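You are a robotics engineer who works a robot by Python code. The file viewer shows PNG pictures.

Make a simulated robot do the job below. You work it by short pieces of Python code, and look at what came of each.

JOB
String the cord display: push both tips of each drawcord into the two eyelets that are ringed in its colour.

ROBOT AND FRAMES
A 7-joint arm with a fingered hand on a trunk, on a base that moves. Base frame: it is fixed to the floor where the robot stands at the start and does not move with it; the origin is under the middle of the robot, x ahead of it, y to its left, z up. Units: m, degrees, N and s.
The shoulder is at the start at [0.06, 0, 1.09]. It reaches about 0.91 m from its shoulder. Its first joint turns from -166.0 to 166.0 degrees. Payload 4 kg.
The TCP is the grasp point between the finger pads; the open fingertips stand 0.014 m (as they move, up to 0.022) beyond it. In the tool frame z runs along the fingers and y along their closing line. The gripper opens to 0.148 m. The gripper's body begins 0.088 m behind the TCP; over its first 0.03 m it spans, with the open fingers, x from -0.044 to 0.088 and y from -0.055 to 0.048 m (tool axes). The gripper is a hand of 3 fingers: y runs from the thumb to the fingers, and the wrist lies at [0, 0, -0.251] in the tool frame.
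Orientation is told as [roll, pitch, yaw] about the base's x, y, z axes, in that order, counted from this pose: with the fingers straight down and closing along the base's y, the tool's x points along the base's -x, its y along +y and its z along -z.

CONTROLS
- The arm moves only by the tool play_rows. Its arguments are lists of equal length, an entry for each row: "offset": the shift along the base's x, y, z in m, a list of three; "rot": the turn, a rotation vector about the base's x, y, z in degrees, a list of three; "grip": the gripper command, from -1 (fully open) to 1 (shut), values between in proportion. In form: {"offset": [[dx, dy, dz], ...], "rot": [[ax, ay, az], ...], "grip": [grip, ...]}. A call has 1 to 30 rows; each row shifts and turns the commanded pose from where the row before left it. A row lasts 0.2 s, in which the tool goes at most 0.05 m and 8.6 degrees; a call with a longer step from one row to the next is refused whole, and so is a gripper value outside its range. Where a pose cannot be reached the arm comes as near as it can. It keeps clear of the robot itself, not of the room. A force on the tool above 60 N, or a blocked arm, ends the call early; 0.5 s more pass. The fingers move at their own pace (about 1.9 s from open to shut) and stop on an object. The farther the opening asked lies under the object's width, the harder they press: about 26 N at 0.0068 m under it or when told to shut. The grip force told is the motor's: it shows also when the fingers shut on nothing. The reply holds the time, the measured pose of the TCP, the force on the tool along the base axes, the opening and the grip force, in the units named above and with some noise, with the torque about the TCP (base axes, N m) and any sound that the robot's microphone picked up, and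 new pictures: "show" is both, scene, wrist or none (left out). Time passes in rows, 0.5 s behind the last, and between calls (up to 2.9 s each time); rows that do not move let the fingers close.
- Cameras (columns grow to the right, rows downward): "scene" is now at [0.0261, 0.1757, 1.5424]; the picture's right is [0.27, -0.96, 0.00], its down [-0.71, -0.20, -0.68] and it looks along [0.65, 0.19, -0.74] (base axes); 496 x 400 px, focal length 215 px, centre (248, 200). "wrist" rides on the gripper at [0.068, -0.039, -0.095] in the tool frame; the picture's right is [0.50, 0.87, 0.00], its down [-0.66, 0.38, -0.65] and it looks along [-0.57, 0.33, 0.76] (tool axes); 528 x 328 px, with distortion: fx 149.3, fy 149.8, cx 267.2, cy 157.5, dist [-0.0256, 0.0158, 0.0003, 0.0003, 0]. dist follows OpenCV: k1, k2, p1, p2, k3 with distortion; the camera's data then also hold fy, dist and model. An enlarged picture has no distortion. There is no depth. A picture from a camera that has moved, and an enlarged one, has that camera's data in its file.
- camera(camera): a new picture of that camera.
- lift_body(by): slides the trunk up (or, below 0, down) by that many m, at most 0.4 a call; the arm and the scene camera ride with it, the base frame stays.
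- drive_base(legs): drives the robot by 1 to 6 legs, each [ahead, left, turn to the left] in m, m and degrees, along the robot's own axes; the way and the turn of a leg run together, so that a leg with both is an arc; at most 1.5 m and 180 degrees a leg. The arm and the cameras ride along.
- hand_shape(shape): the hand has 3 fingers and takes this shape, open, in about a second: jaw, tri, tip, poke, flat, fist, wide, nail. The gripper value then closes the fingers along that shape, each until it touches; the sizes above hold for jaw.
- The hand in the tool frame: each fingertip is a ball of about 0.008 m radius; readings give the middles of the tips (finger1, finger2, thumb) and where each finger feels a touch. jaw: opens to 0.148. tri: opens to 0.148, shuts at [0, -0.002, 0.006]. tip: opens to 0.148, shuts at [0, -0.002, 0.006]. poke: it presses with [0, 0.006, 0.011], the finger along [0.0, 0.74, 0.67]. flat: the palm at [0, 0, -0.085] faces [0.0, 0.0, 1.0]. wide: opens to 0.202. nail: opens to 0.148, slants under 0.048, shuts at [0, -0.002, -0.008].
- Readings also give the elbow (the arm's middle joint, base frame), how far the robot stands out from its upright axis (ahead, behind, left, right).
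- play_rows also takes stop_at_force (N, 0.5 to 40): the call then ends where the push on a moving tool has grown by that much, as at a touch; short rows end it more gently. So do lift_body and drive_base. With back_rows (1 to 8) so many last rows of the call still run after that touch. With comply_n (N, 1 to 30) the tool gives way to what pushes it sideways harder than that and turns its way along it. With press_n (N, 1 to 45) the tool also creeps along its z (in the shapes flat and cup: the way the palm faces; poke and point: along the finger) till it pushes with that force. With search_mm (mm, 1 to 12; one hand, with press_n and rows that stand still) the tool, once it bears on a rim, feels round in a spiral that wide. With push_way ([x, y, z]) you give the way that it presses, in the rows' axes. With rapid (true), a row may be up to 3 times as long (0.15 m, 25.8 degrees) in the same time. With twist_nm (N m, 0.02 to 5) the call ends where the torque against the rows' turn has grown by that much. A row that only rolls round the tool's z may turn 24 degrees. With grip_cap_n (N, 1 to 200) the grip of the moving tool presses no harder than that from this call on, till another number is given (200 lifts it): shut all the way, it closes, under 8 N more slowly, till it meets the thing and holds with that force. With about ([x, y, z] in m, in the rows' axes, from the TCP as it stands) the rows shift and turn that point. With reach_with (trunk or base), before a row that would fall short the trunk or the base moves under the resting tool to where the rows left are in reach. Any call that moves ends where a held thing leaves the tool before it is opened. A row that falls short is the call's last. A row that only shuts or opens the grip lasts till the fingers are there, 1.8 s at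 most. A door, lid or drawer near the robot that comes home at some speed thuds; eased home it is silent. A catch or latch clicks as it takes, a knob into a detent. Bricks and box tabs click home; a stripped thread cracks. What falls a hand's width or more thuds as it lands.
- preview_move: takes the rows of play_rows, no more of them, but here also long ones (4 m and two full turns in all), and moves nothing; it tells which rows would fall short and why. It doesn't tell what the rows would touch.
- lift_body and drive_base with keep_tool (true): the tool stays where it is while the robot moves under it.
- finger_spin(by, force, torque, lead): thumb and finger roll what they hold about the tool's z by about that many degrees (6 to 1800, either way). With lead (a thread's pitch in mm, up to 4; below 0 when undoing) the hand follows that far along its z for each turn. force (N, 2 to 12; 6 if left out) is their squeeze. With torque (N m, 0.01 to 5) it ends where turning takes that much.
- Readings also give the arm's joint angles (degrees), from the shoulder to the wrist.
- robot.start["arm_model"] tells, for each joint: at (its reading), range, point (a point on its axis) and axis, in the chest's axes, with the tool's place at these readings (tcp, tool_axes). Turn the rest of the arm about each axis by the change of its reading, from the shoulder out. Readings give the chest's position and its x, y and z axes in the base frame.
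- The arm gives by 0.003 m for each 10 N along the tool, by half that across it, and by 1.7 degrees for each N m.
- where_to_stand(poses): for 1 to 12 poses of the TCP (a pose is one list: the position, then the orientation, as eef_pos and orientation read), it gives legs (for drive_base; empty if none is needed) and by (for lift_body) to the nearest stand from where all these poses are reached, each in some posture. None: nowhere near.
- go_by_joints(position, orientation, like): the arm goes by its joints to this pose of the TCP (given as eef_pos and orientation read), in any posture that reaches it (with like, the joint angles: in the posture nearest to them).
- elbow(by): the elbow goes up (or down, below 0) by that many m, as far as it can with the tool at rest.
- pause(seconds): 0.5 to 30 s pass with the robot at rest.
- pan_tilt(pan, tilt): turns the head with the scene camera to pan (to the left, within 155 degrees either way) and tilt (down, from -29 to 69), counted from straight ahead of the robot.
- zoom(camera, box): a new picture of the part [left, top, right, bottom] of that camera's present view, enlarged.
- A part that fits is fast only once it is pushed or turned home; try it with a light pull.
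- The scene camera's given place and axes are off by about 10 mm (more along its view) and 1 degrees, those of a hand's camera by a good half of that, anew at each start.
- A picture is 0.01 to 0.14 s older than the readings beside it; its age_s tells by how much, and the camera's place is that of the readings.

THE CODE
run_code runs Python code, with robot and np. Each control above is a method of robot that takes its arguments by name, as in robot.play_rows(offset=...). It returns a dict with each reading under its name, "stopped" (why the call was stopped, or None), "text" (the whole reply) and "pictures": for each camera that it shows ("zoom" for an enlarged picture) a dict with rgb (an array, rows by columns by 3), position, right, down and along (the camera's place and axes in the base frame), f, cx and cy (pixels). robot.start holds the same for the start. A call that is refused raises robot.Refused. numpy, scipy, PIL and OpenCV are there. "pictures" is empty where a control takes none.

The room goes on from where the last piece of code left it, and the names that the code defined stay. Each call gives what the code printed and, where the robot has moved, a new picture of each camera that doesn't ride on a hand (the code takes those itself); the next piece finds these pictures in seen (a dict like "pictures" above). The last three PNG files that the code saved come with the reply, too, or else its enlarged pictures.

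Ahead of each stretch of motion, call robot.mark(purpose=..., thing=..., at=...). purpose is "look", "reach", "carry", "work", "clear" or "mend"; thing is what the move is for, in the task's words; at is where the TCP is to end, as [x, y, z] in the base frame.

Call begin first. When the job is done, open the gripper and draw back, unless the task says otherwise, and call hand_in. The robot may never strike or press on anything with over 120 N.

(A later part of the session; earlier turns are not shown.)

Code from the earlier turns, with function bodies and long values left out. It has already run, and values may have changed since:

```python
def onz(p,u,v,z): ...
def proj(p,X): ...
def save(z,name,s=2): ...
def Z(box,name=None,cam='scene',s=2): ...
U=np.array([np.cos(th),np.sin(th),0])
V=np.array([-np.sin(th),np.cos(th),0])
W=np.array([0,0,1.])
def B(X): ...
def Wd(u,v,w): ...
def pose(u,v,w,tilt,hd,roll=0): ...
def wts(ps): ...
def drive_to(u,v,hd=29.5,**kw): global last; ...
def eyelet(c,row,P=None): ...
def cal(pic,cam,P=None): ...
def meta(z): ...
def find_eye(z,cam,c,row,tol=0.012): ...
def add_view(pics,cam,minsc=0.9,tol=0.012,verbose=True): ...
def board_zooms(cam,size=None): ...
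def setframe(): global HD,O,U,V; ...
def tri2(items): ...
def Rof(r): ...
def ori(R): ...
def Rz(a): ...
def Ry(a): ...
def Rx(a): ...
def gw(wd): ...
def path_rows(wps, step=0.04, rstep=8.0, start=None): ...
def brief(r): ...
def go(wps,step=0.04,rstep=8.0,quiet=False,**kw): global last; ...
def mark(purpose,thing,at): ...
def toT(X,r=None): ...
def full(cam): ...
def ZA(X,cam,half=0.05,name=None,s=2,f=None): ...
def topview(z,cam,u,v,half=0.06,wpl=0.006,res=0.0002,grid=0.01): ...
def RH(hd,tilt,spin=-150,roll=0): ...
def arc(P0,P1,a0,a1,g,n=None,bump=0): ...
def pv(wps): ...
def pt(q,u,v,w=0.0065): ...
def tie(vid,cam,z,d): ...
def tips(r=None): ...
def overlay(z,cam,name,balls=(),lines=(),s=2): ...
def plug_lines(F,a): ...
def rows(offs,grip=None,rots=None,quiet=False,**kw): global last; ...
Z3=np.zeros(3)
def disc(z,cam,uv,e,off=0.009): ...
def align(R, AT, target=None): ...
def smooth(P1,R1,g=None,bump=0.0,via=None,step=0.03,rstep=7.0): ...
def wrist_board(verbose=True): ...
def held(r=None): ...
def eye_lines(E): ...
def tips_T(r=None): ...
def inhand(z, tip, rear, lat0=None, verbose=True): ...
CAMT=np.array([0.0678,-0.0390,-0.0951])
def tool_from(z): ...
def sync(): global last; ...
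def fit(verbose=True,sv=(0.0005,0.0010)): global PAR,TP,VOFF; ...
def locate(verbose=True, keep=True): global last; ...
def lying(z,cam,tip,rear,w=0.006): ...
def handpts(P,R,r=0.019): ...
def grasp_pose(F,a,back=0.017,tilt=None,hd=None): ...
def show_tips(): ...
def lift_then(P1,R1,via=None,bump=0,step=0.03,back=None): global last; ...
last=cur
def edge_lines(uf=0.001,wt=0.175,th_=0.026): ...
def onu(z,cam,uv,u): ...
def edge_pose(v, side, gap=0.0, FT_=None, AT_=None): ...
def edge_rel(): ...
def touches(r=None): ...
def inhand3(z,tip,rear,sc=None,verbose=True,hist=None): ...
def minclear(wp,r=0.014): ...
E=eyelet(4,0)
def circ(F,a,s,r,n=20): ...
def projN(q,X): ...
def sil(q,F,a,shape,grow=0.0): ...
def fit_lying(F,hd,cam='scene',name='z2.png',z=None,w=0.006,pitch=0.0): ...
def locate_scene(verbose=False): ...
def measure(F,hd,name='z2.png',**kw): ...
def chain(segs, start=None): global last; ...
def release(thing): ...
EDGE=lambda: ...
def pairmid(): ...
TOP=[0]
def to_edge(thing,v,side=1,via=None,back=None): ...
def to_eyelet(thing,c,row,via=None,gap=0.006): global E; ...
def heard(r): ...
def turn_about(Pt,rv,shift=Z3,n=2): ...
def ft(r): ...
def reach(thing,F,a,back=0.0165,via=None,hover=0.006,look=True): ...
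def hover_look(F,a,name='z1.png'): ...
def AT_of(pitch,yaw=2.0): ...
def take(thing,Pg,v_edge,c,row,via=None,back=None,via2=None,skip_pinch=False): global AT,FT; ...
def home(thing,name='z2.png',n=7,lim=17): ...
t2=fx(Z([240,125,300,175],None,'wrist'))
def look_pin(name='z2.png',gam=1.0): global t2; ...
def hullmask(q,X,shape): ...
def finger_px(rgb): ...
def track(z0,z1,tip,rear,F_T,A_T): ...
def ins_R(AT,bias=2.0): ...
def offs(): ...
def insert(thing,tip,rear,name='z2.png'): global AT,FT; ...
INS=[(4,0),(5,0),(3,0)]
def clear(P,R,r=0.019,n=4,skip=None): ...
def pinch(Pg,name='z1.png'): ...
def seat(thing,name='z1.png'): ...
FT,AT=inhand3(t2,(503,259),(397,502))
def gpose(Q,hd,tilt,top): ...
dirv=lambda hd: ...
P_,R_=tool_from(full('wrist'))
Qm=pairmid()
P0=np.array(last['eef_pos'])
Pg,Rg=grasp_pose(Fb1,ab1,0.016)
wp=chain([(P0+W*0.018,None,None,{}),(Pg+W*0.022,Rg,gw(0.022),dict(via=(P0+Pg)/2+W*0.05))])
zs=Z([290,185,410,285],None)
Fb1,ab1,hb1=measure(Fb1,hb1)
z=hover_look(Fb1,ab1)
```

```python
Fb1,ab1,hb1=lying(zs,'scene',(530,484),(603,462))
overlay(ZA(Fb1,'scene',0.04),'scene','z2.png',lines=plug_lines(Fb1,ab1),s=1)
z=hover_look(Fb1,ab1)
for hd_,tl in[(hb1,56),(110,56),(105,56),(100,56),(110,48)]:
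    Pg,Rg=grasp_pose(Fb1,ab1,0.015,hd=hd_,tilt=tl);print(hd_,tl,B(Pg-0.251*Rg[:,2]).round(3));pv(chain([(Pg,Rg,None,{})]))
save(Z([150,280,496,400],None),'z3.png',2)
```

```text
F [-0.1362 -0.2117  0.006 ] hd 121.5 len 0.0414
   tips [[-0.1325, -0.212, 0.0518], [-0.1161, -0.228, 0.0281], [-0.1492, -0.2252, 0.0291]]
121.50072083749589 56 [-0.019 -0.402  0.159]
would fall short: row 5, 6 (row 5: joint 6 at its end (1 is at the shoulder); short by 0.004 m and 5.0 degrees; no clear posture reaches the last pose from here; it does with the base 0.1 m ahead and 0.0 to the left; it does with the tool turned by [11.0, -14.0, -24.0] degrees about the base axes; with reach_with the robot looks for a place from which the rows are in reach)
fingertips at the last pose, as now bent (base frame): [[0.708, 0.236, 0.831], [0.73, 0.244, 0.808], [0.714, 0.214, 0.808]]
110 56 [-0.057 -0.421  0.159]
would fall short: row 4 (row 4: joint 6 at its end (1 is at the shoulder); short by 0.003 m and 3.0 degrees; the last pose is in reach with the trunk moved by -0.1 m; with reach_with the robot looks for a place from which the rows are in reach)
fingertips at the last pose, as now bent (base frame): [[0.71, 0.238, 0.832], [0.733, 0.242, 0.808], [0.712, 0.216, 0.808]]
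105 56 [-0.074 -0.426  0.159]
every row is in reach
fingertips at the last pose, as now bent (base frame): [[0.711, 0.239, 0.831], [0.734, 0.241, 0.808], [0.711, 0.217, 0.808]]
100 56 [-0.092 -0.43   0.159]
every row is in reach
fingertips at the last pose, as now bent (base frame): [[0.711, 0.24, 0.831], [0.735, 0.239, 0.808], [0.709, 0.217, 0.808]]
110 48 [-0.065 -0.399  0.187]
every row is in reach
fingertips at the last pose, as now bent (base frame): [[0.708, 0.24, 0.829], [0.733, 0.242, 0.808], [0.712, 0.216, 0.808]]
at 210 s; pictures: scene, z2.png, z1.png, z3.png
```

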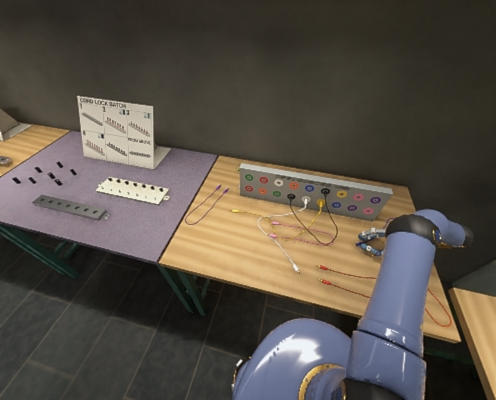

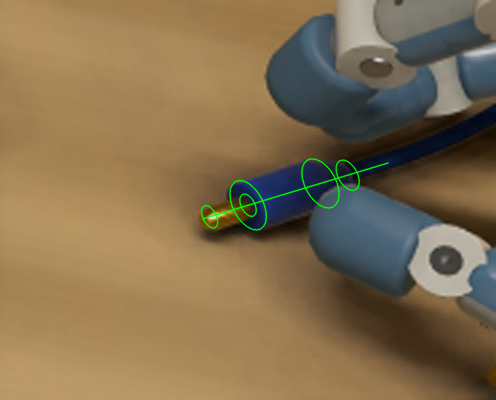

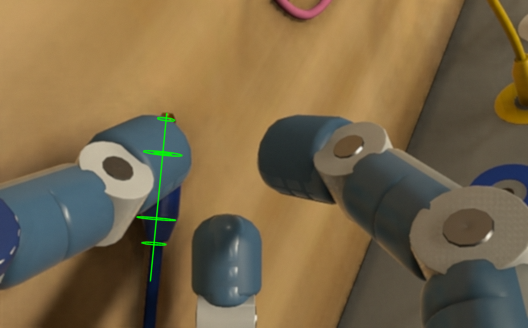

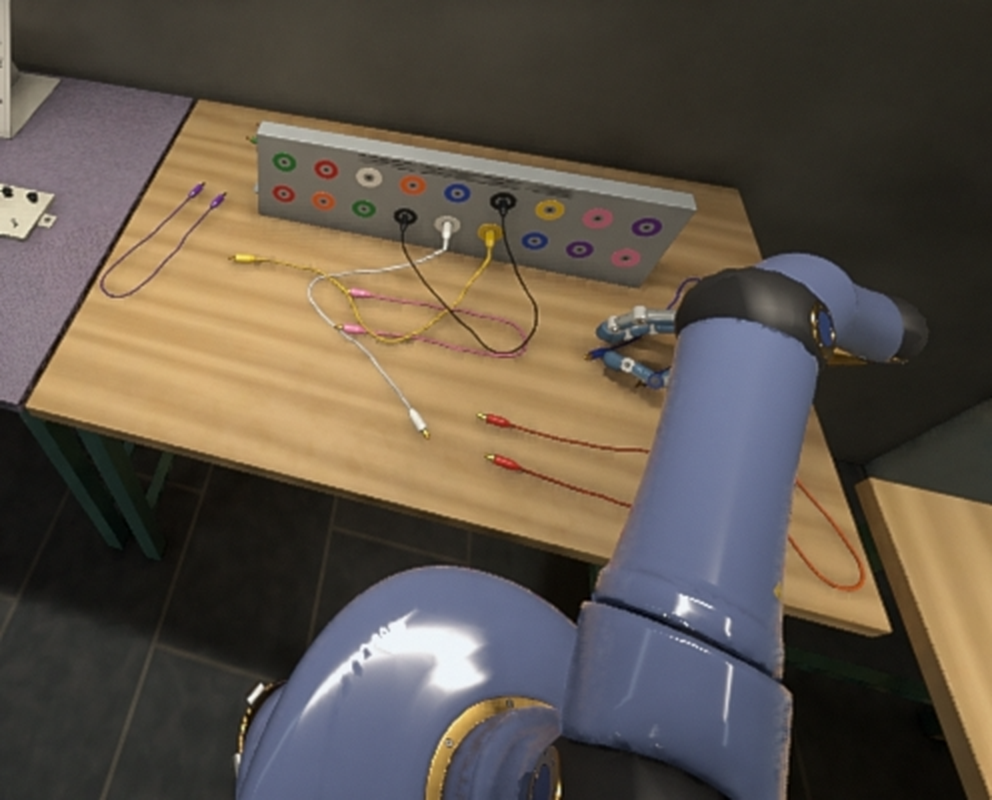

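```python
def pv2(wps):
    import io,contextlib
    s=io.StringIO()
    with contextlib.redirect_stdout(s): pv(wps)
    return s.getvalue().split('\n')[0][:230]
for hd_,tl in[(120,44),(118,46),(115,46),(115,48),(113,50)]:
    Pg,Rg=grasp_pose(Fb1,ab1,0.015,hd=hd_,tilt=tl);print(hd_,tl,pv2(chain([(Pg,Rg,None,{})])),clear(Pg,Rg))
```

```text
120 44 every row is in reach {'palm': 0.04, 'wrist': 0.04, 'f2pip': 0.058, 'f2dip': 0.082}
118 46 every row is in reach {'palm': 0.041, 'wrist': 0.047, 'f2pip': 0.058, 'f2dip': 0.082}
115 46 every row is in reach {'palm': 0.045, 'wrist': 0.054, 'f2pip': 0.059, 'f2dip': 0.082}
115 48 every row is in reach {'palm': 0.044, 'wrist': 0.057, 'f2pip': 0.059, 'f2dip': 0.082}
113 50 every row is in reach {'palm': 0.045, 'f2pip': 0.06, 'wrist': 0.065, 'f2dip': 0.082}
at 210 s; pictures: scene
```

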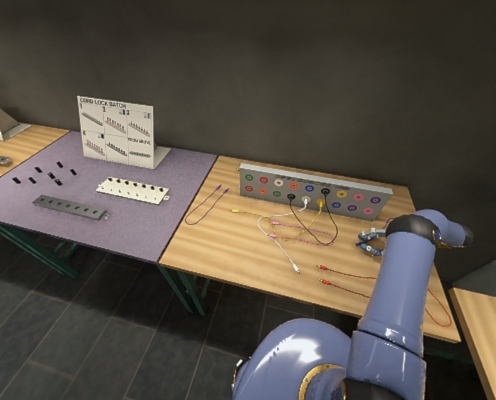

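```python
Pg,Rg=grasp_pose(Fb1,ab1,0.015,hd=117,tilt=48);mark('reach','blue drawcord',Pg)
wp=chain([(Pg+W*0.016,Rg,None,{}),(Pg+W*0.007,Rg,None,dict(step=0.008))]);print(pv2(wp))
for ve in(-0.10,-0.12):
    Pe,Re=edge_pose(ve,1,0.007);print(ve,clear(Pe,Re,0.014),pv2(wp+chain([(Pe,Re,None,dict(via=Wd(-0.12,-0.16,0.2)))],start=(Pg+W*0.007,Rg))))
r=go(wp);z=hover_look(Fb1,ab1)
```

```text
every row is in reach
-0.1 {'f2tip': 0.009, 'thtip': 0.01, 'f2dip': 0.019, 'thdip': 0.02} every row is in reach
-0.12 {'f2tip': 0.009, 'thtip': 0.01, 'f2dip': 0.019, 'thdip': 0.02} every row is in reach
t 211.5 B [-0.1303 -0.2235  0.0262] ori [29.4 40.1  8.8] F [-0.7, 0.7, 0.5] T [-0.02, -0.02, -0.04] w 0.0215 gf 0.0 stop None
    fingertips: [[0.0158, 0.0081, 0.0053], [-0.0171, 0.0098, 0.0064], [-0.0001, -0.0187, 0.006]]
    joint angles: [23.3, 91.2, -16.2, 14.7, -135.6, -114.6, 96.6]
    joints allow a turn about the tool's z of: [80.0, -270.0]
   tips [[-0.1387, -0.2088, 0.0343], [-0.1147, -0.2164, 0.013], [-0.1443, -0.2314, 0.0135]]
at 211 s; pictures: scene, z1.png
```

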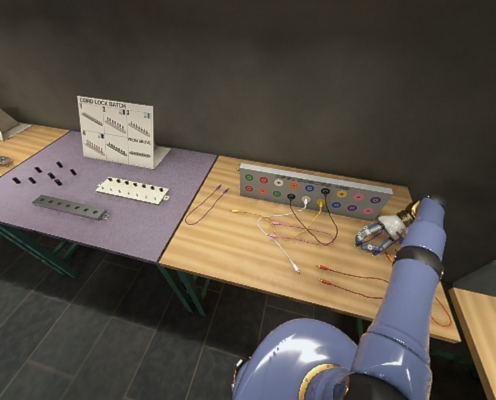

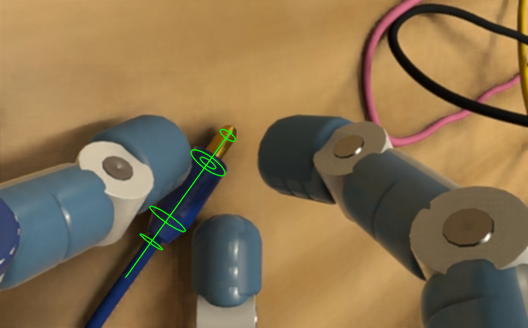

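```python
print(take('blue drawcord',Pg,-0.105,6,0,back=-U*0.006))
```

```text
pinch dist 0.0306 h 0.0103 [False, False] top touch False gf 0.0 Fz -0.2
pinch dist 0.0204 h 0.0117 [True, True] top touch False gf 5.8 Fz 0.6
pinch
at 216 s; pictures: scene, z1.png
```

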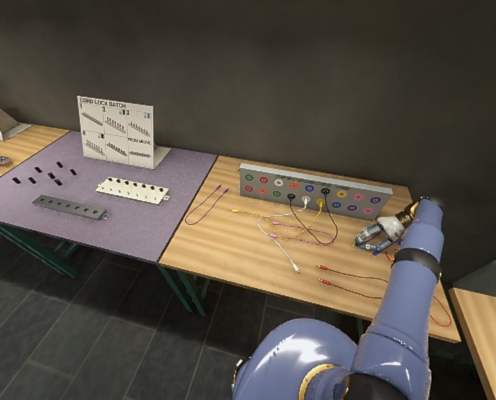

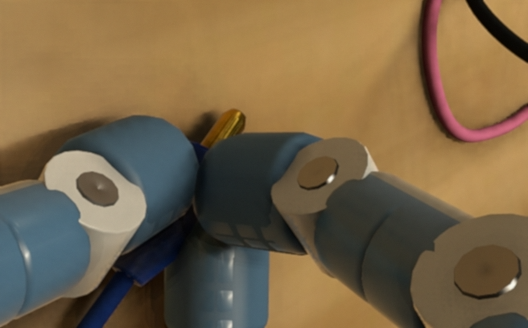

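```python
print(last['text']);show_tips();print(B(Pg))
save(ZA(Fb1,'scene',0.05),'z2.png',1)
```

```text
t: 215.5
eef_pos: [0.7182, 0.2289, 0.8189]
orientation: [29.3, 40.1, 8.5]
wrist_force: [1.2, -0.4, 0.6]
mean force: [0.28, -0.35, 1.85]
torque: [-0.01, 0.02, -0.03]
grip_width: 0.0092
grip_force: 5.8
shape: tip
fingertips: [[0.0051, 0.0022, 0.0027], [-0.0096, 0.0075, 0.0051], [-0.0004, -0.0107, 0.0049]]
touch: [-, [-0.0091, 0.0021, 0.0065], [-0.0022, -0.007, 0.0076]]
joint angles: [23.4, 92.6, -17.2, 13.0, -134.4, -114.8, 97.0]
elbow: [0.5561, 0.1062, 1.0364]
joints allow a turn about the tool's z of: [80.0, -270.0]
trunk travel left (down, up): [-0.522, 0.068]
robot x, y, heading: [0.163, 0.0523, 29.7]
stands out: [0.715, 0.343, 0.34, 0.339]
chest position: [0.1704, 0.0516, 1.0874]
chest axes: [[0.8702, 0.4927, -0.0001], [-0.4927, 0.8702, 0.0001], [0.0001, 0.0, 1.0]]
head pan, tilt: [15.9, 47.4]
   tips [[-0.1344, -0.2167, 0.02], [-0.1215, -0.2157, 0.0109], [-0.1392, -0.2257, 0.0102]]
[-0.12869281 -0.22381472  0.01909377]
at 216 s; pictures: z2.png
```

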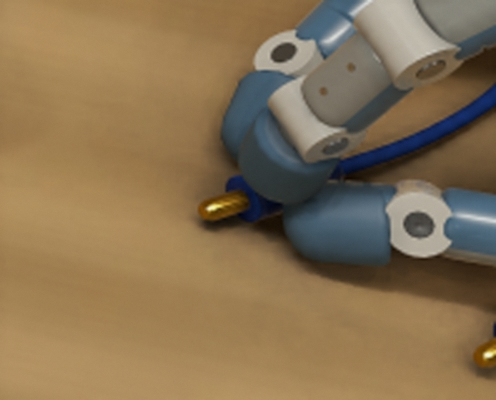

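```python
Pg,Rg=grasp_pose(Fb1,ab1,0.015,hd=111,tilt=47);mark('mend','blue drawcord',Pg)
print(pv2([(Pg-W*0.004,Rg,None)]))
r=go([(np.array(last['eef_pos'])+W*0.002,None,gw(0.019)),(Pg+W*0.002,Rg,None)])
z=hover_look(Fb1,ab1,'z2.png')
mark('reach','blue drawcord',Pg)
print(take('blue drawcord',Pg,-0.105,6,0,back=-U*0.006))
```

```text
every row is in reach
t 216.4 B [-0.1284 -0.2248  0.0223] ori [28.3 39.   2.2] F [0.1, -0.5, 0.4] T [-0.01, -0.02, -0.01] w 0.0172 gf 0.1 stop None
    fingertips: [[0.0091, 0.005, 0.0034], [-0.013, 0.0084, 0.0048], [-0.0009, -0.0155, 0.0046]]
    joint angles: [20.9, 81.9, -19.3, 34.8, -133.2, -104.9, 92.4]
    joints allow a turn about the tool's z of: [80.0, -270.0]
   tips [[-0.1314, -0.2148, 0.0272], [-0.1144, -0.22, 0.0135], [-0.139, -0.2307, 0.0126]]
pinch dist 0.022 h 0.0089 [True, True] top touch False gf 5.7 Fz 3.1
at edge 222.1 [18.0, 49.2, -9.4, 77.8, -110.4, -80.9, 69.1] stopped in row 11: the held thing left the tool; the commanded pose is now the measured one 2.1
carry
at 222 s; pictures: scene, z2.png, z1.png
```

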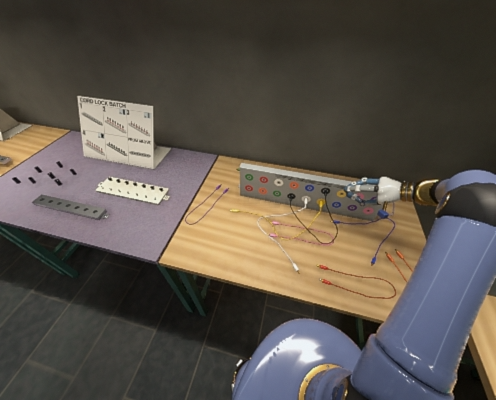

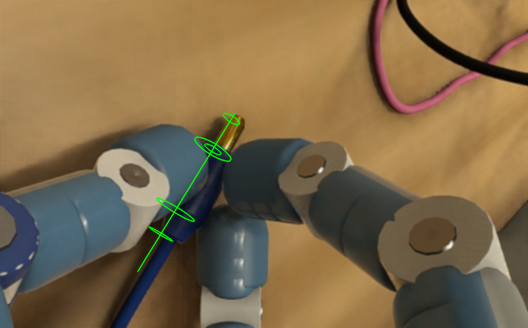

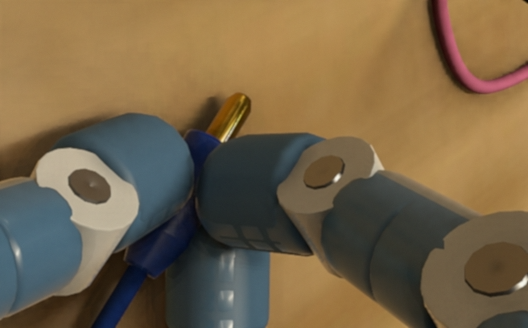

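```python
print(last['text']);print(B(last['eef_pos']))
zs=Z([290,175,420,285],None);save(zs,'z3.png',2)
```

```text
t: 222.1
eef_pos: [0.7375, 0.3532, 0.9942]
orientation: [60.2, 13.6, 2.8]
wrist_force: [0.1, -0.5, -0.7]
torque: [0.04, 0.0, 0.0]
grip_width: 0.0087
grip_force: 2.1
shape: tip
fingertips: [[0.0094, 0.0055, 0.0056], [-0.0081, 0.0052, 0.0056], [-0.0006, -0.0109, 0.0046]]
joint angles: [18.0, 49.2, -9.4, 77.8, -110.4, -80.9, 69.1]
elbow: [0.4938, 0.1306, 1.2802]
joints allow a turn about the tool's z of: [100.0, -250.0]
trunk travel left (down, up): [-0.52, 0.07]
robot x, y, heading: [0.1629, 0.0522, 29.7]
stands out: [0.686, 0.343, 0.341, 0.316]
chest position: [0.1686, 0.0528, 1.0851]
chest axes: [[0.8701, 0.4928, 0.0001], [-0.4928, 0.8701, 0.0], [-0.0001, 0.0, 1.0]]
head pan, tilt: [15.9, 47.4]
stopped in row 11: the held thing left the tool; the commanded pose is now the measured one
[-0.0522611  -0.12591074  0.1942    ]
at 223 s; pictures: z3.png
```

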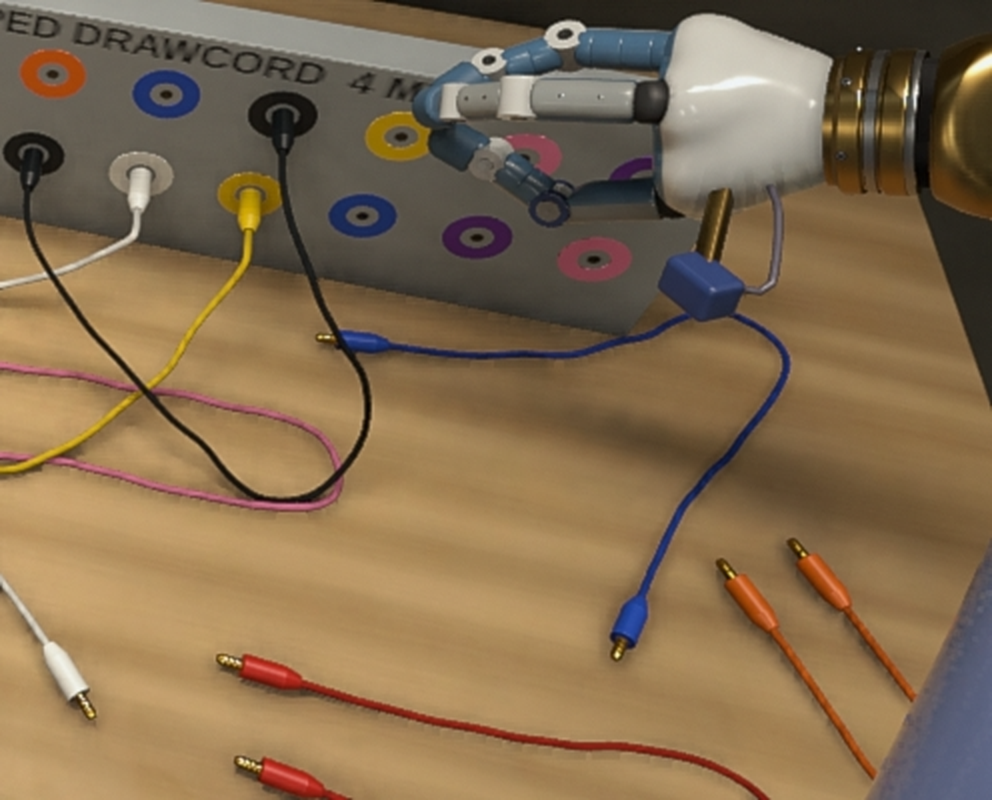

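```python
Fb2,ab2,hb2=lying(zs,'scene',(618,655),(641,596))
Fb2,ab2,hb2=measure(Fb2,hb2,'z1.png')
Fb1,ab1,hb1=lying(zs,'scene',(319,338),(390,346))
Fb1,ab1,hb1=measure(Fb1,hb1)
for hd_ in(hb1,85,80,75,70):
    Pg,Rg=grasp_pose(Fb1,ab1,0.015,hd=hd_);print(hd_,clear(Pg,Rg))
```

```text
F [-0.201 -0.261  0.006] hd 157.1 len 0.0396
lying [-0.2022 -0.2603  0.006 ] hd 155.5
F [-0.048  -0.1252  0.006 ] hd 96.6 len 0.0396
lying [-0.048 -0.126  0.006] hd 97.4
97.44094634494783 {'palm': -0.017, 'f2pip': -0.013, 'f2dip': 0.002, 'wrist': 0.002}
85 {'f2pip': -0.003, 'palm': 0.003, 'f2dip': 0.007, 'f2tip': 0.02}
80 {'f2pip': 0.002, 'f2dip': 0.009, 'palm': 0.011, 'f2tip': 0.02}
75 {'f2pip': 0.007, 'f2dip': 0.011, 'palm': 0.019, 'f2tip': 0.021}
70 {'f2pip': 0.012, 'f2dip': 0.013, 'f2tip': 0.021, 'palm': 0.026}
at 223 s; pictures: z1.png, z2.png
```

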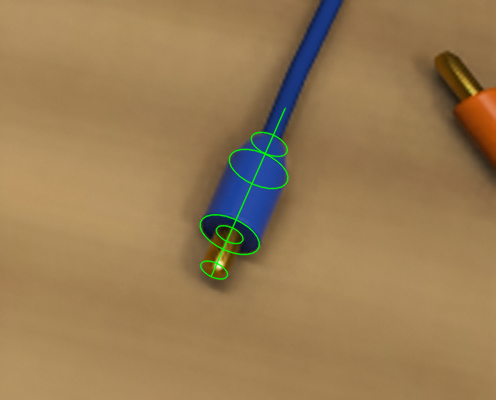

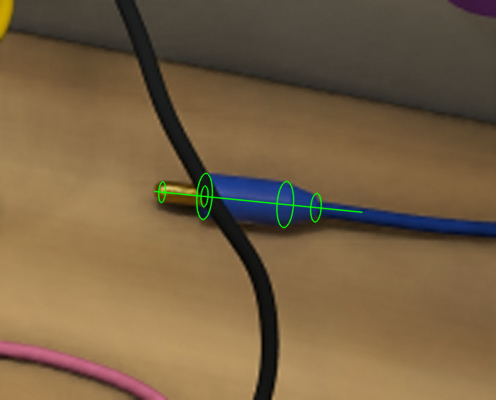

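```python
Ph,Rh=grasp_pose(Fb1,ab1,0.014,hd=71);Ph=Ph+W*0.003
wp=chain([(Ph+W*0.02-U*0.002,Rh,gw(0.027),dict(via=Wd(-0.11,-0.16,0.12),step=0.035)),(Ph+W*0.008,Rh,None,dict(step=0.008))])
print(pv2(wp),minclear(wp,0.0215),clear(Ph,Rh,0.0215))
mark('mend','blue drawcord',Ph)
r=go(wp,rstep=8.5);z=hover_look(Fb1,ab1)
```

```text
every row is in reach [('f2dip', 0.025), ('f2pip', 0.028), ('f2pip', 0.034), ('f2pip', 0.034), ('f2pip', 0.03), ('f2pip', 0.022), ('f2pip', 0.011), ('f2pip', 0.01), ('f2pip', 0.009)] {'f2pip': 0.009, 'f2dip': 0.011, 'f2tip': 0.019, 'palm': 0.025}
t 225.1 B [-0.0455 -0.141   0.0308] ori [ 36.   45.9 -32.2] F [0.0, -0.8, 0.0] T [0.0, 0.03, 0.01] w 0.0259 gf 0.1 stop None
    fingertips: [[0.0175, 0.0105, 0.0049], [-0.0194, 0.0106, 0.0058], [0.0006, -0.0209, 0.0055]]
    joint angles: [16.0, 68.6, -13.7, 68.3, -107.5, -76.9, 104.4]
    joints allow a turn about the tool's z of: [70.0, -300.0]
   tips [[-0.0406, -0.1266, 0.0429], [-0.0287, -0.1488, 0.0159], [-0.0638, -0.1362, 0.0176]]
at 225 s; pictures: scene, z1.png
```

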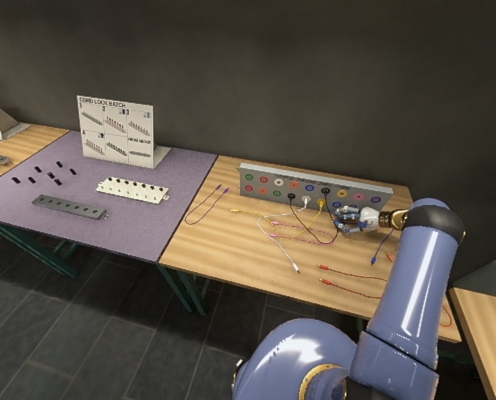

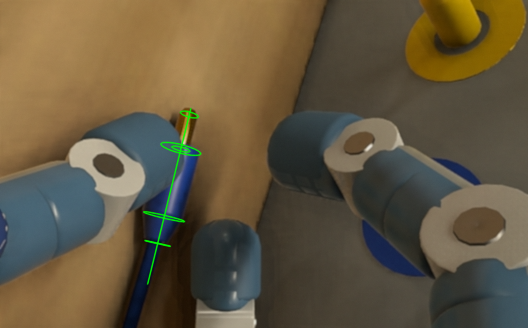

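```python
Qe=Fb1-0.015*ab1-U*0.042
P1,R1=gpose(Qe,98,56,0);P1=P1+W*0.0038
P0=np.array(last['eef_pos'])
wp=chain([(P0-W*0.0065,None,None,{}),(P1,R1,None,dict(step=0.009))]);print(pv2(wp),minclear(wp,0.0215))
r=go(wp+[(P1+U*0.003,None,gw(0.022)),(None,None,None)])
Fb1=Fb1-U*0.038
z=hover_look(Fb1,ab1);zs=ZA(Fb1,'scene',0.06);save(zs,'z2.png',2)
```

```text
every row is in reach [('f2pip', 0.008), ('f2pip', 0.011), ('f2pip', 0.014), ('f2pip', 0.018), ('f2pip', 0.022), ('palm', 0.024)]
t 227.2 B [-0.087  -0.1404  0.0238] ori [36.6 45.6 -5.2] F [0.9, -0.1, -0.2] T [0.02, -0.02, -0.07] w 0.0208 gf 0.0 stop None
    fingertips: [[0.0151, 0.0094, 0.0063], [-0.0159, 0.0094, 0.0061], [0.0002, -0.0193, 0.0054]]
    joint angles: [16.6, 80.3, -15.6, 43.3, -120.8, -98.0, 102.0]
    joints allow a turn about the tool's z of: [70.0, -280.0]
   tips [[-0.0873, -0.1256, 0.0355], [-0.0698, -0.1385, 0.0134], [-0.1023, -0.1438, 0.0134]]
at 227 s; pictures: scene, z1.png, z2.png
```

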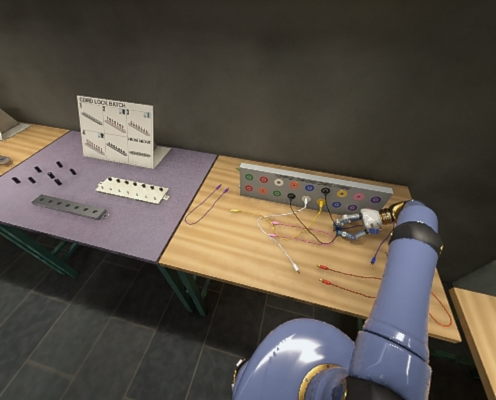

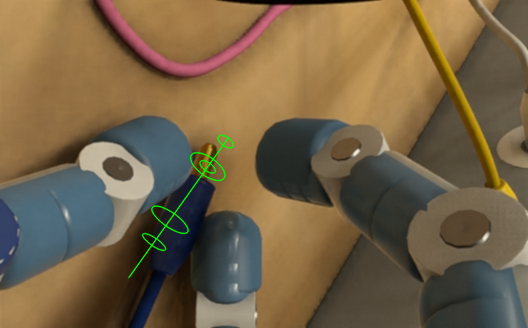

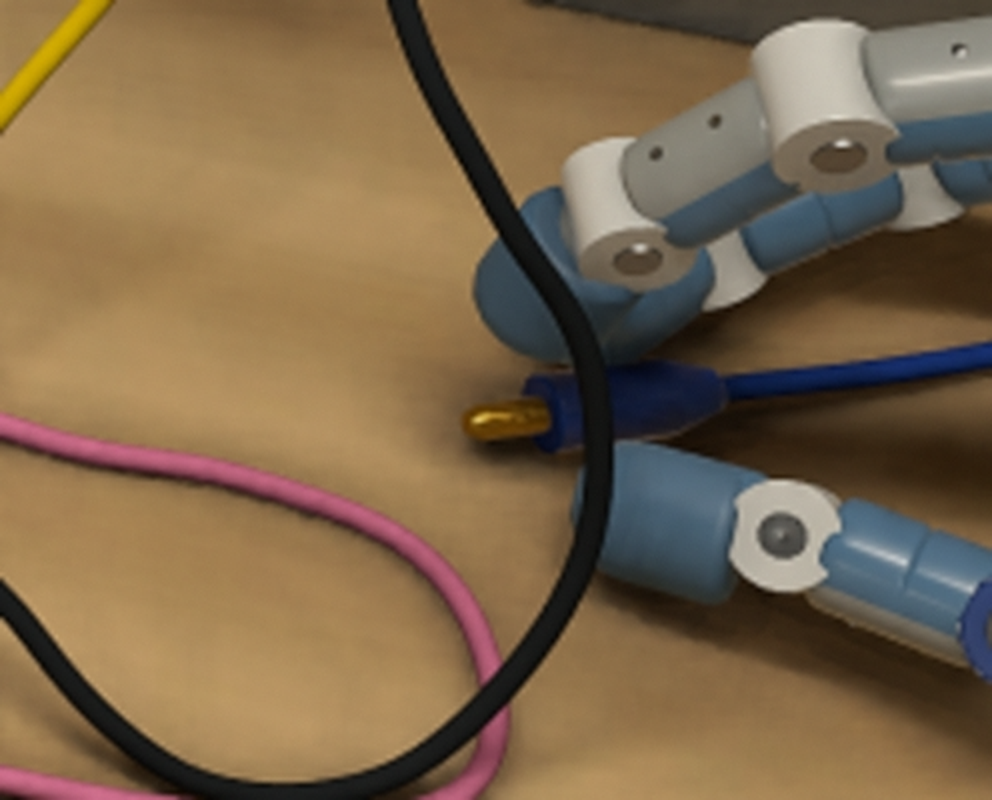

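```python
Fb1,ab1,hb1=lying(zs,'scene',(474,423),(728,388))
Fb1,ab1,hb1=fit_lying(Fb1,hb1,cam='wrist',z=Z([230,115,310,185],None,'wrist'))
for hd_,tl in[(hb1,56),(105,56),(102,56),(105,53)]:
    Pg,Rg=grasp_pose(Fb1,ab1,0.015,hd=hd_,tilt=tl);print(hd_,tl,pv2(chain([(Pg-W*0.003,Rg,None,{})])),clear(Pg,Rg))
```

```text
F [-0.0862 -0.1321  0.006 ] hd 113.6 len 0.0411
lying [-0.0844 -0.1318  0.006 ] hd 111.6
111.62852896666391 56 would fall short: row 2 (row 2: the arm is stretched; short by 0.006 m and 6.0 degrees; no clear posture reaches the last pose from here; it does with the base 0.1 m ahead and 0.0 to the left; it does with the tool turned by [8.0, {'wrist': -0.009, 'palm': -0.006, 'f2pip': 0.01, 'f2dip': 0.032}
105 56 would fall short: row 2 (row 2: the arm is stretched; short by 0.003 m and 2.0 degrees; the last pose is in reach with the trunk moved by -0.05 m; with reach_with the robot looks for a place from which the rows are in reach) {'palm': 0.004, 'wrist': 0.004, 'f2pip': 0.014, 'f2dip': 0.034}
102 56 every row is in reach {'palm': 0.009, 'wrist': 0.011, 'f2pip': 0.016, 'f2dip': 0.034}
105 53 every row is in reach {'wrist': -0.002, 'palm': 0.005, 'f2pip': 0.014, 'f2dip': 0.034}
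at 227 s; pictures: scene, z2.png
```

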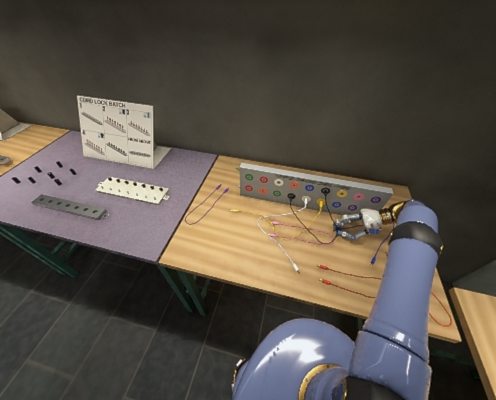

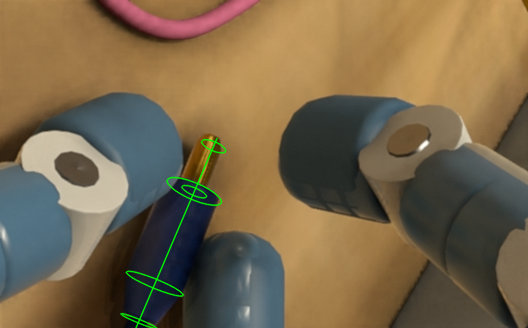

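```python
Pg,Rg=grasp_pose(Fb1,ab1,0.0135,hd=101);mark('reach','blue drawcord',Pg)
print(pv2(chain([(Pg-W*0.004,Rg,None,{})])))
r=go([(Pg+W*0.003,Rg,None)],quiet=True)
print(pinch(Pg));show_tips()
zs=ZA(Fb1,'scene',0.05);save(zs,'z2.png',2)
```

```text
every row is in reach
pinch dist 0.0232 h 0.0087 [True, True] top touch False gf 2.9 Fz 1.4
True
   tips [[-0.0797, -0.1391, 0.0222], [-0.0669, -0.1415, 0.0091], [-0.0892, -0.1476, 0.0072]]
at 230 s; pictures: scene, z1.png, z2.png
```

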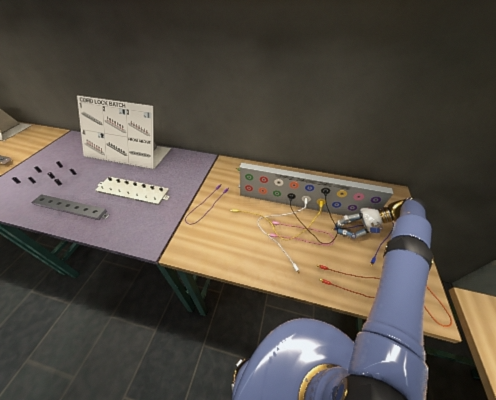

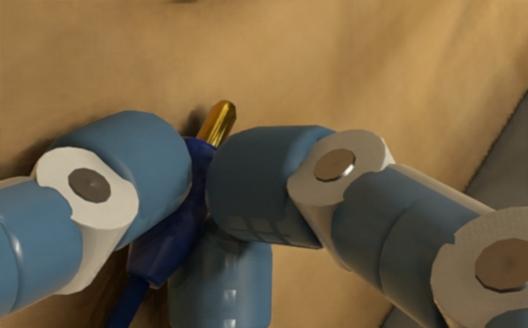

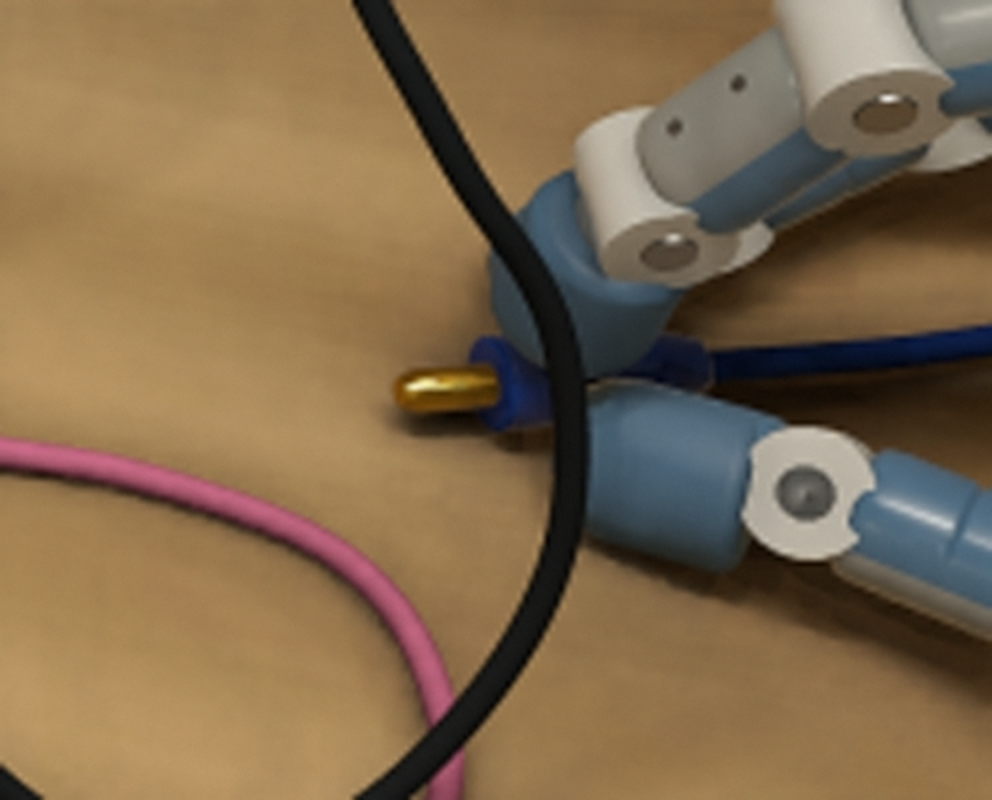

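```python
print(take('blue drawcord',Pg,-0.115,6,0,back=-V*0.004,via=Wd(-0.095,-0.16,0.22),skip_pinch=True,via2=Wd(-0.085,-0.135,0.15)))
```

```text
at edge 232.6 [16.7, 52.8, -9.5, 76.3, -101.6, -78.5, 62.4] None 2.4
edge lat,up 0.0016 0.0163 dist 0.0239
touch lat,up 0.0025 0.0099 F 2.6
pressed lat,up -0.0013 0.0001 F [-4.1, -2.7, 3.8] None
seated [True, True, True] 5.1 None
at eyelet 240.0 [18.3, 58.0, 17.1, 121.0, -4.3, -71.9, 44.8] None 5.7
ok
at 241 s; pictures: scene, z1.png, z2.png
```

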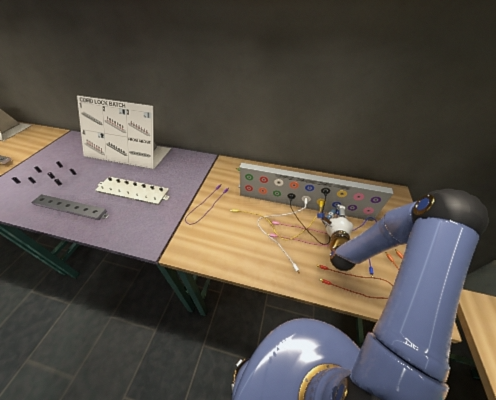

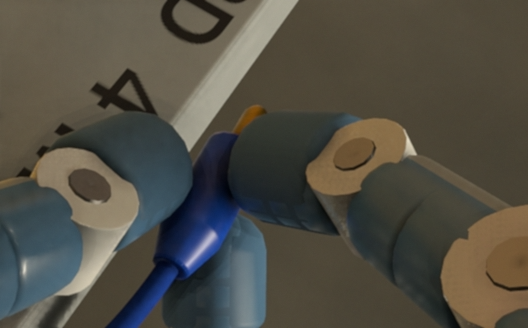

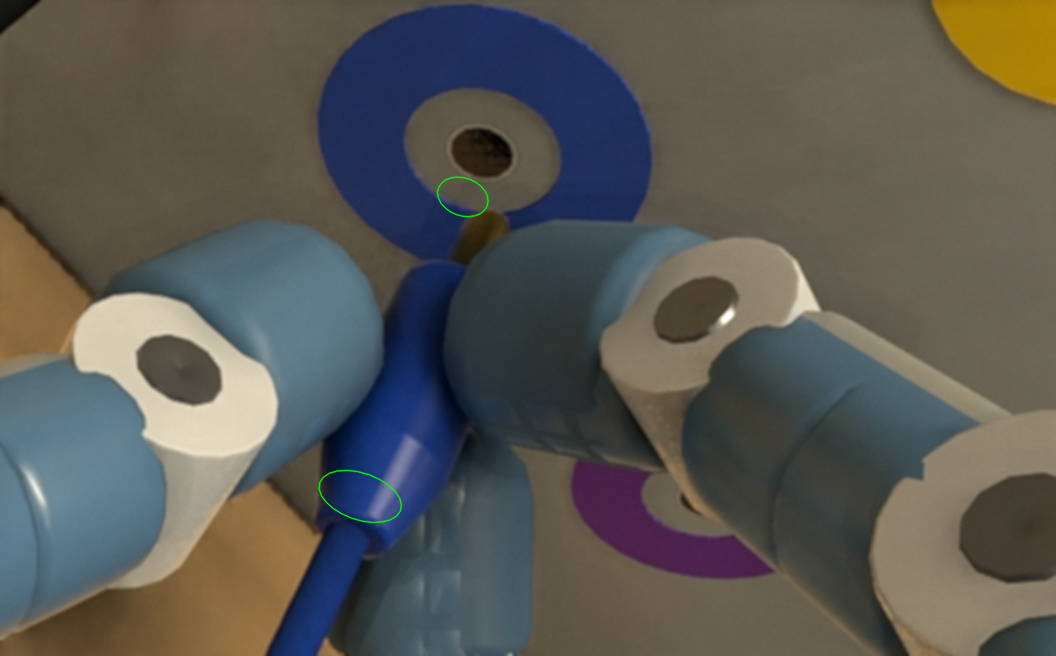

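```python
def chk(tip,rear,gam=0.7):
    global FT,AT
    FT,AT=inhand3(t2,tip,rear);print(offs())
    z=t2.copy();z['rgb']=(255*(t2['rgb']/255.)**gam).astype(np.uint8)
    overlay(z,'wrist','z2.png',lines=plug_lines(*held()))
    Ri=ins_R(AT);Pi=E-Ri@FT;print('hand at home',clear(Pi,Ri,0.012,n=5),'el',np.degrees(np.arcsin(-Ri[2,2])).round(1),'palm h',B(Pi-0.11*Ri[:,2])[2].round(3))
chk((485,233),(349,535))
```

```text
FT [0.0043 0.0018 0.0175] AT [0.329 0.183 0.927] pitch 67.9 yaw 0.4 tips [[-0.0084, -0.0005, 0.0121], [-0.0148, -0.0114, -0.0039], [-0.0154, 0.011, -0.0059]] res [-0.  -0.2 -0.2  0.5  0.2  0.6  0.9  0.5]
off [-7.5 -2.8  1.1] hd -1.6 pitch 7.8
hand at home {'f1tip': -0.001, 'thtip': 0.005, 'f2tip': 0.006, 'f1dip': 0.008, 'thdip-50': 0.021} el 19.1 palm h 0.097
at 241 s; pictures: z2.png
```

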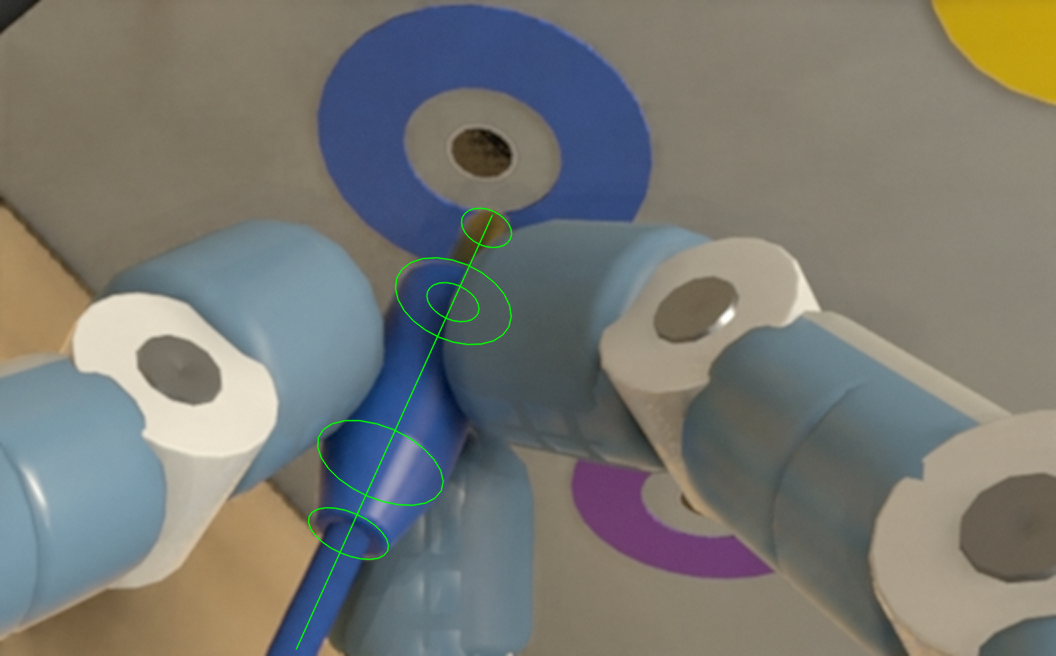

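```python
print(insert('blue drawcord',(485,233),(349,535)))
```

```text
FT [0.0043 0.0018 0.0175] AT [0.329 0.183 0.927] pitch 67.9 yaw 0.4 tips [[-0.0084, -0.0005, 0.0121], [-0.0148, -0.0114, -0.0039], [-0.0154, 0.011, -0.0059]] res [-0.  -0.2 -0.2  0.5  0.2  0.6  0.9  0.5]
off [-7.5 -2.8  1.1] hd -1.6 pitch 7.8
tracked [[485, 231], [355, 535]]
off [-3.5  1.2  0.1] hd 0.3 pitch 2.5
stage1 (array([-2.4, -0.5, -0.5]), array([ 0.03, -0.02,  0.05])) False off [ 5.6 -0.5  0.9] hd 0.3 pitch 2.5
home (array([-11. ,   1. ,   0.9]), array([0.  , 0.04, 0.01])) ['heard: snap'] False gf 16.3
pull 4.1 [] None
virtual depth 0.0137
True
at 247 s; pictures: scene, z1.png, z2.png
```

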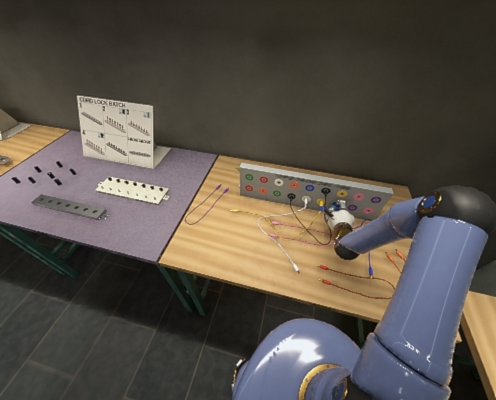

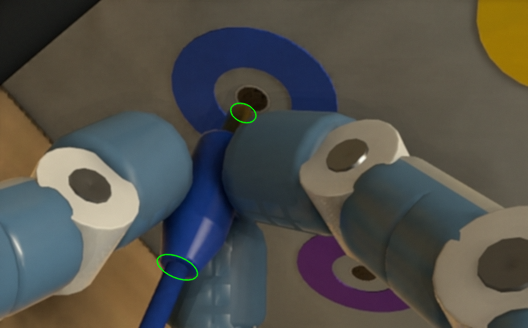

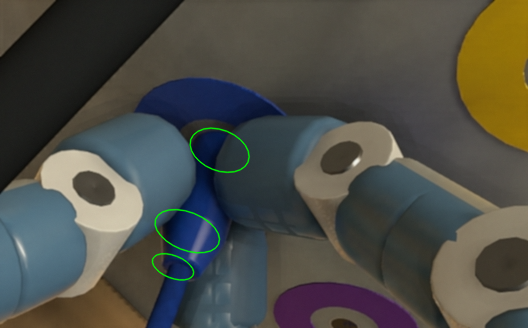

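```python
INS.append((6,0))
zs=Z([290,185,420,295],None);save(zs,'z3.png',2)
save(full('wrist'),'z1.png',2)
```

```text
at 247 s; pictures: z3.png, z1.png
```

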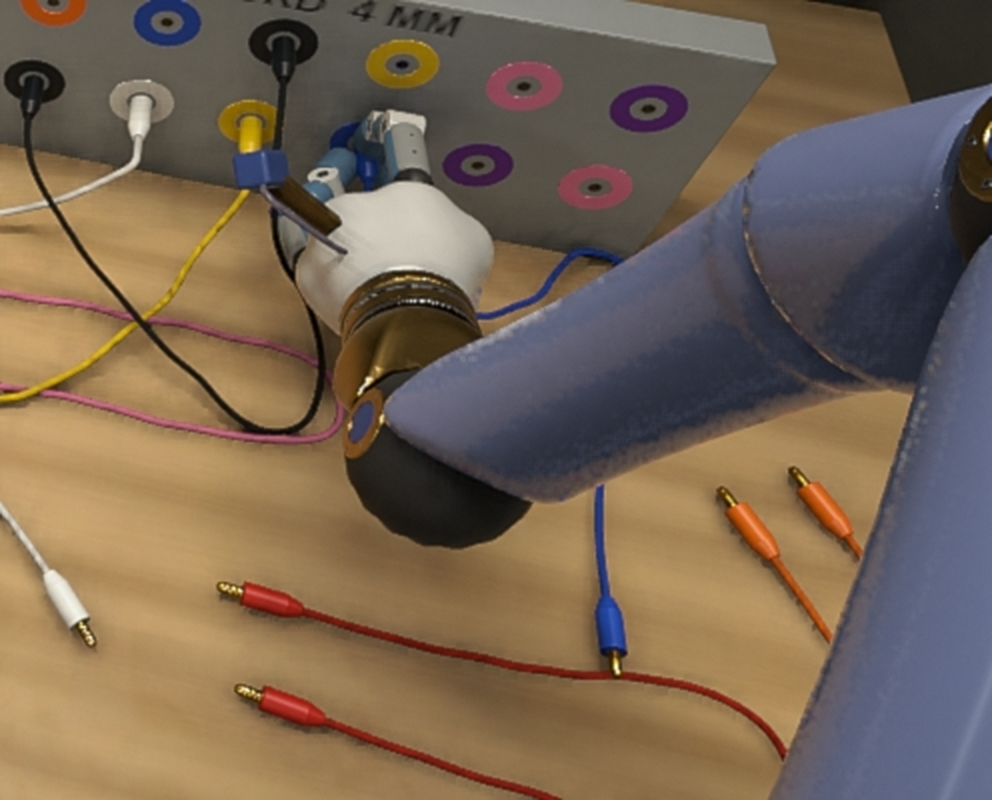

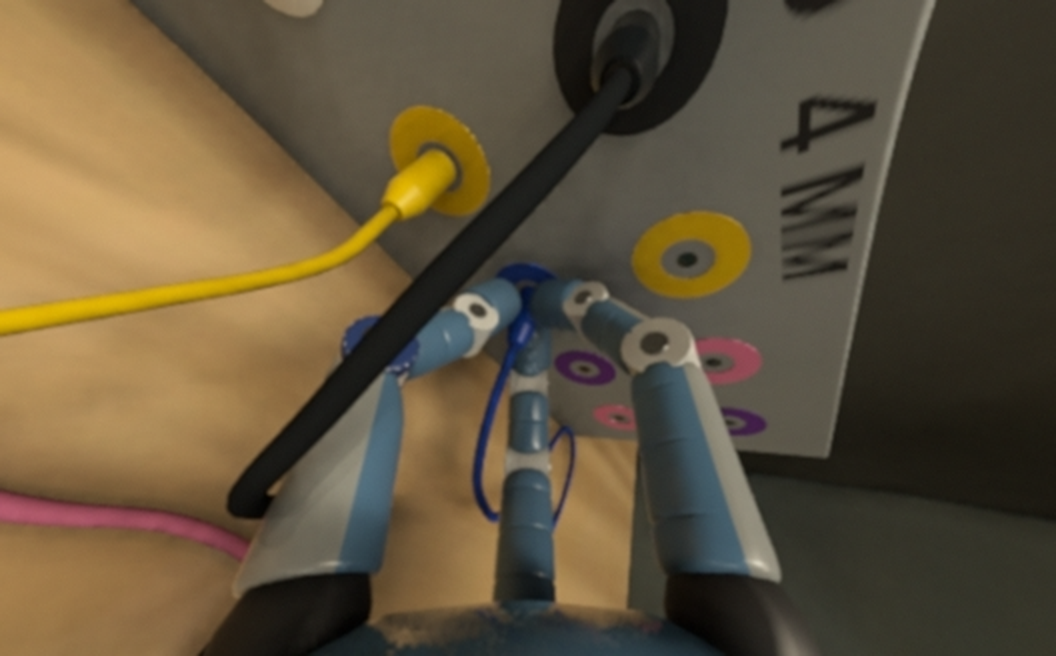

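```python
Fb2,ab2,hb2=lying(zs,'scene',(617,669),(606,596))
Fb2,ab2,hb2=measure(Fb2,hb2)
Pg,Rg=gpose(Fb2-0.011*ab2,hb2-180,30,1)
P0=np.array(last['eef_pos']);st=(P0-U*0.04+W*0.014,Rof(last))
wp1=chain([(Pg+W*0.025,Rg,gw(0.022),dict(via=Wd(-0.16,-0.22,0.11),step=0.035)),(Pg+W*0.008,Rg,None,dict(step=0.009))],start=st)
P2,R2=gpose(Wd(-0.215,-0.085,0),98-180,30,1)
wp2=chain([(P2+W*0.006,R2,None,dict(via=Wd(-0.225,-0.2,0.03)))],start=(Pg+W*0.007,Rg))
print(pv2([(st[0],None,None)]+wp1+wp2),minclear(wp1,0.019))
```

```text
F [-0.246  -0.2505  0.006 ] hd -179.1 len 0.0373
lying [-0.2481 -0.2501  0.006 ] hd -180.9
every row is in reach [('thtip-60', 0.019), ('thtip-60', 0.029), ('f1tip', 0.064), ('f1tip', 0.073), ('f1tip', 0.083), ('f1tip', 0.094), ('f2tip', 0.104), ('f2tip', 0.113), ('f2tip', 0.122), ('f2tip', 0.131), ('f2tip', 0.14), ('f2tip', 0.149), ('f2dip', 0.157), ('f2dip', 0.165), ('f2dip', 0.173), ('f2dip', 0.181), ('f2dip', 0.189), ('f2dip', 0.197), ('f2dip', 0.197), ('f2dip', 0.197)]
at 247 s; pictures: scene, z2.png
```

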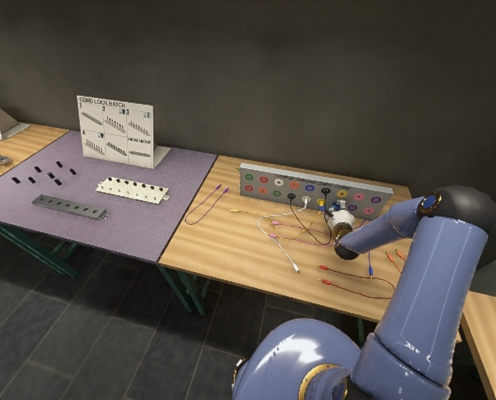

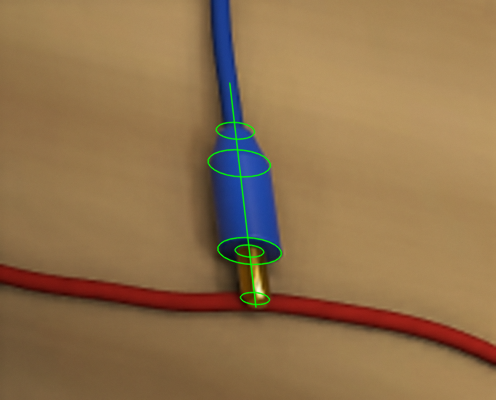

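```python
go(release('blue drawcord'),quiet=True)
TOP[0]=1;mark('reach','blue drawcord',Pg)
wp=chain([(Pg+W*0.025,Rg,gw(0.022),dict(via=Wd(-0.16,-0.22,0.11),step=0.035)),(Pg+W*0.008,Rg,None,dict(step=0.009))])
r=go(wp,rstep=8.5);z=hover_look(Fb2,ab2)
Fb2,ab2,hb2=fit_lying(Fb2,hb2,cam='wrist',z=Z([230,105,310,165],None,'wrist'))
```

```text
t 252.8 B [-0.2359 -0.2523  0.0247] ori [ 15.8 -25.6  -3.7] F [0.6, 0.1, 0.3] T [0.05, 0.0, 0.01] w 0.0218 gf 0.3 stop None
    fingertips: [[0.0166, 0.009, 0.0057], [-0.0164, 0.0086, 0.0057], [-0.0001, -0.019, 0.0059]]
    joint angles: [12.1, 33.5, -17.5, 135.6, -54.5, -26.6, -28.0]
    joints allow a turn about the tool's z of: [360.0, -210.0]
   tips [[-0.2402, -0.2345, 0.0143], [-0.2158, -0.2517, 0.0284], [-0.2402, -0.2671, 0.0145]]
lying [-0.2521 -0.248   0.006 ] hd -180.9
at 253 s; pictures: scene, z1.png, z2.png
```

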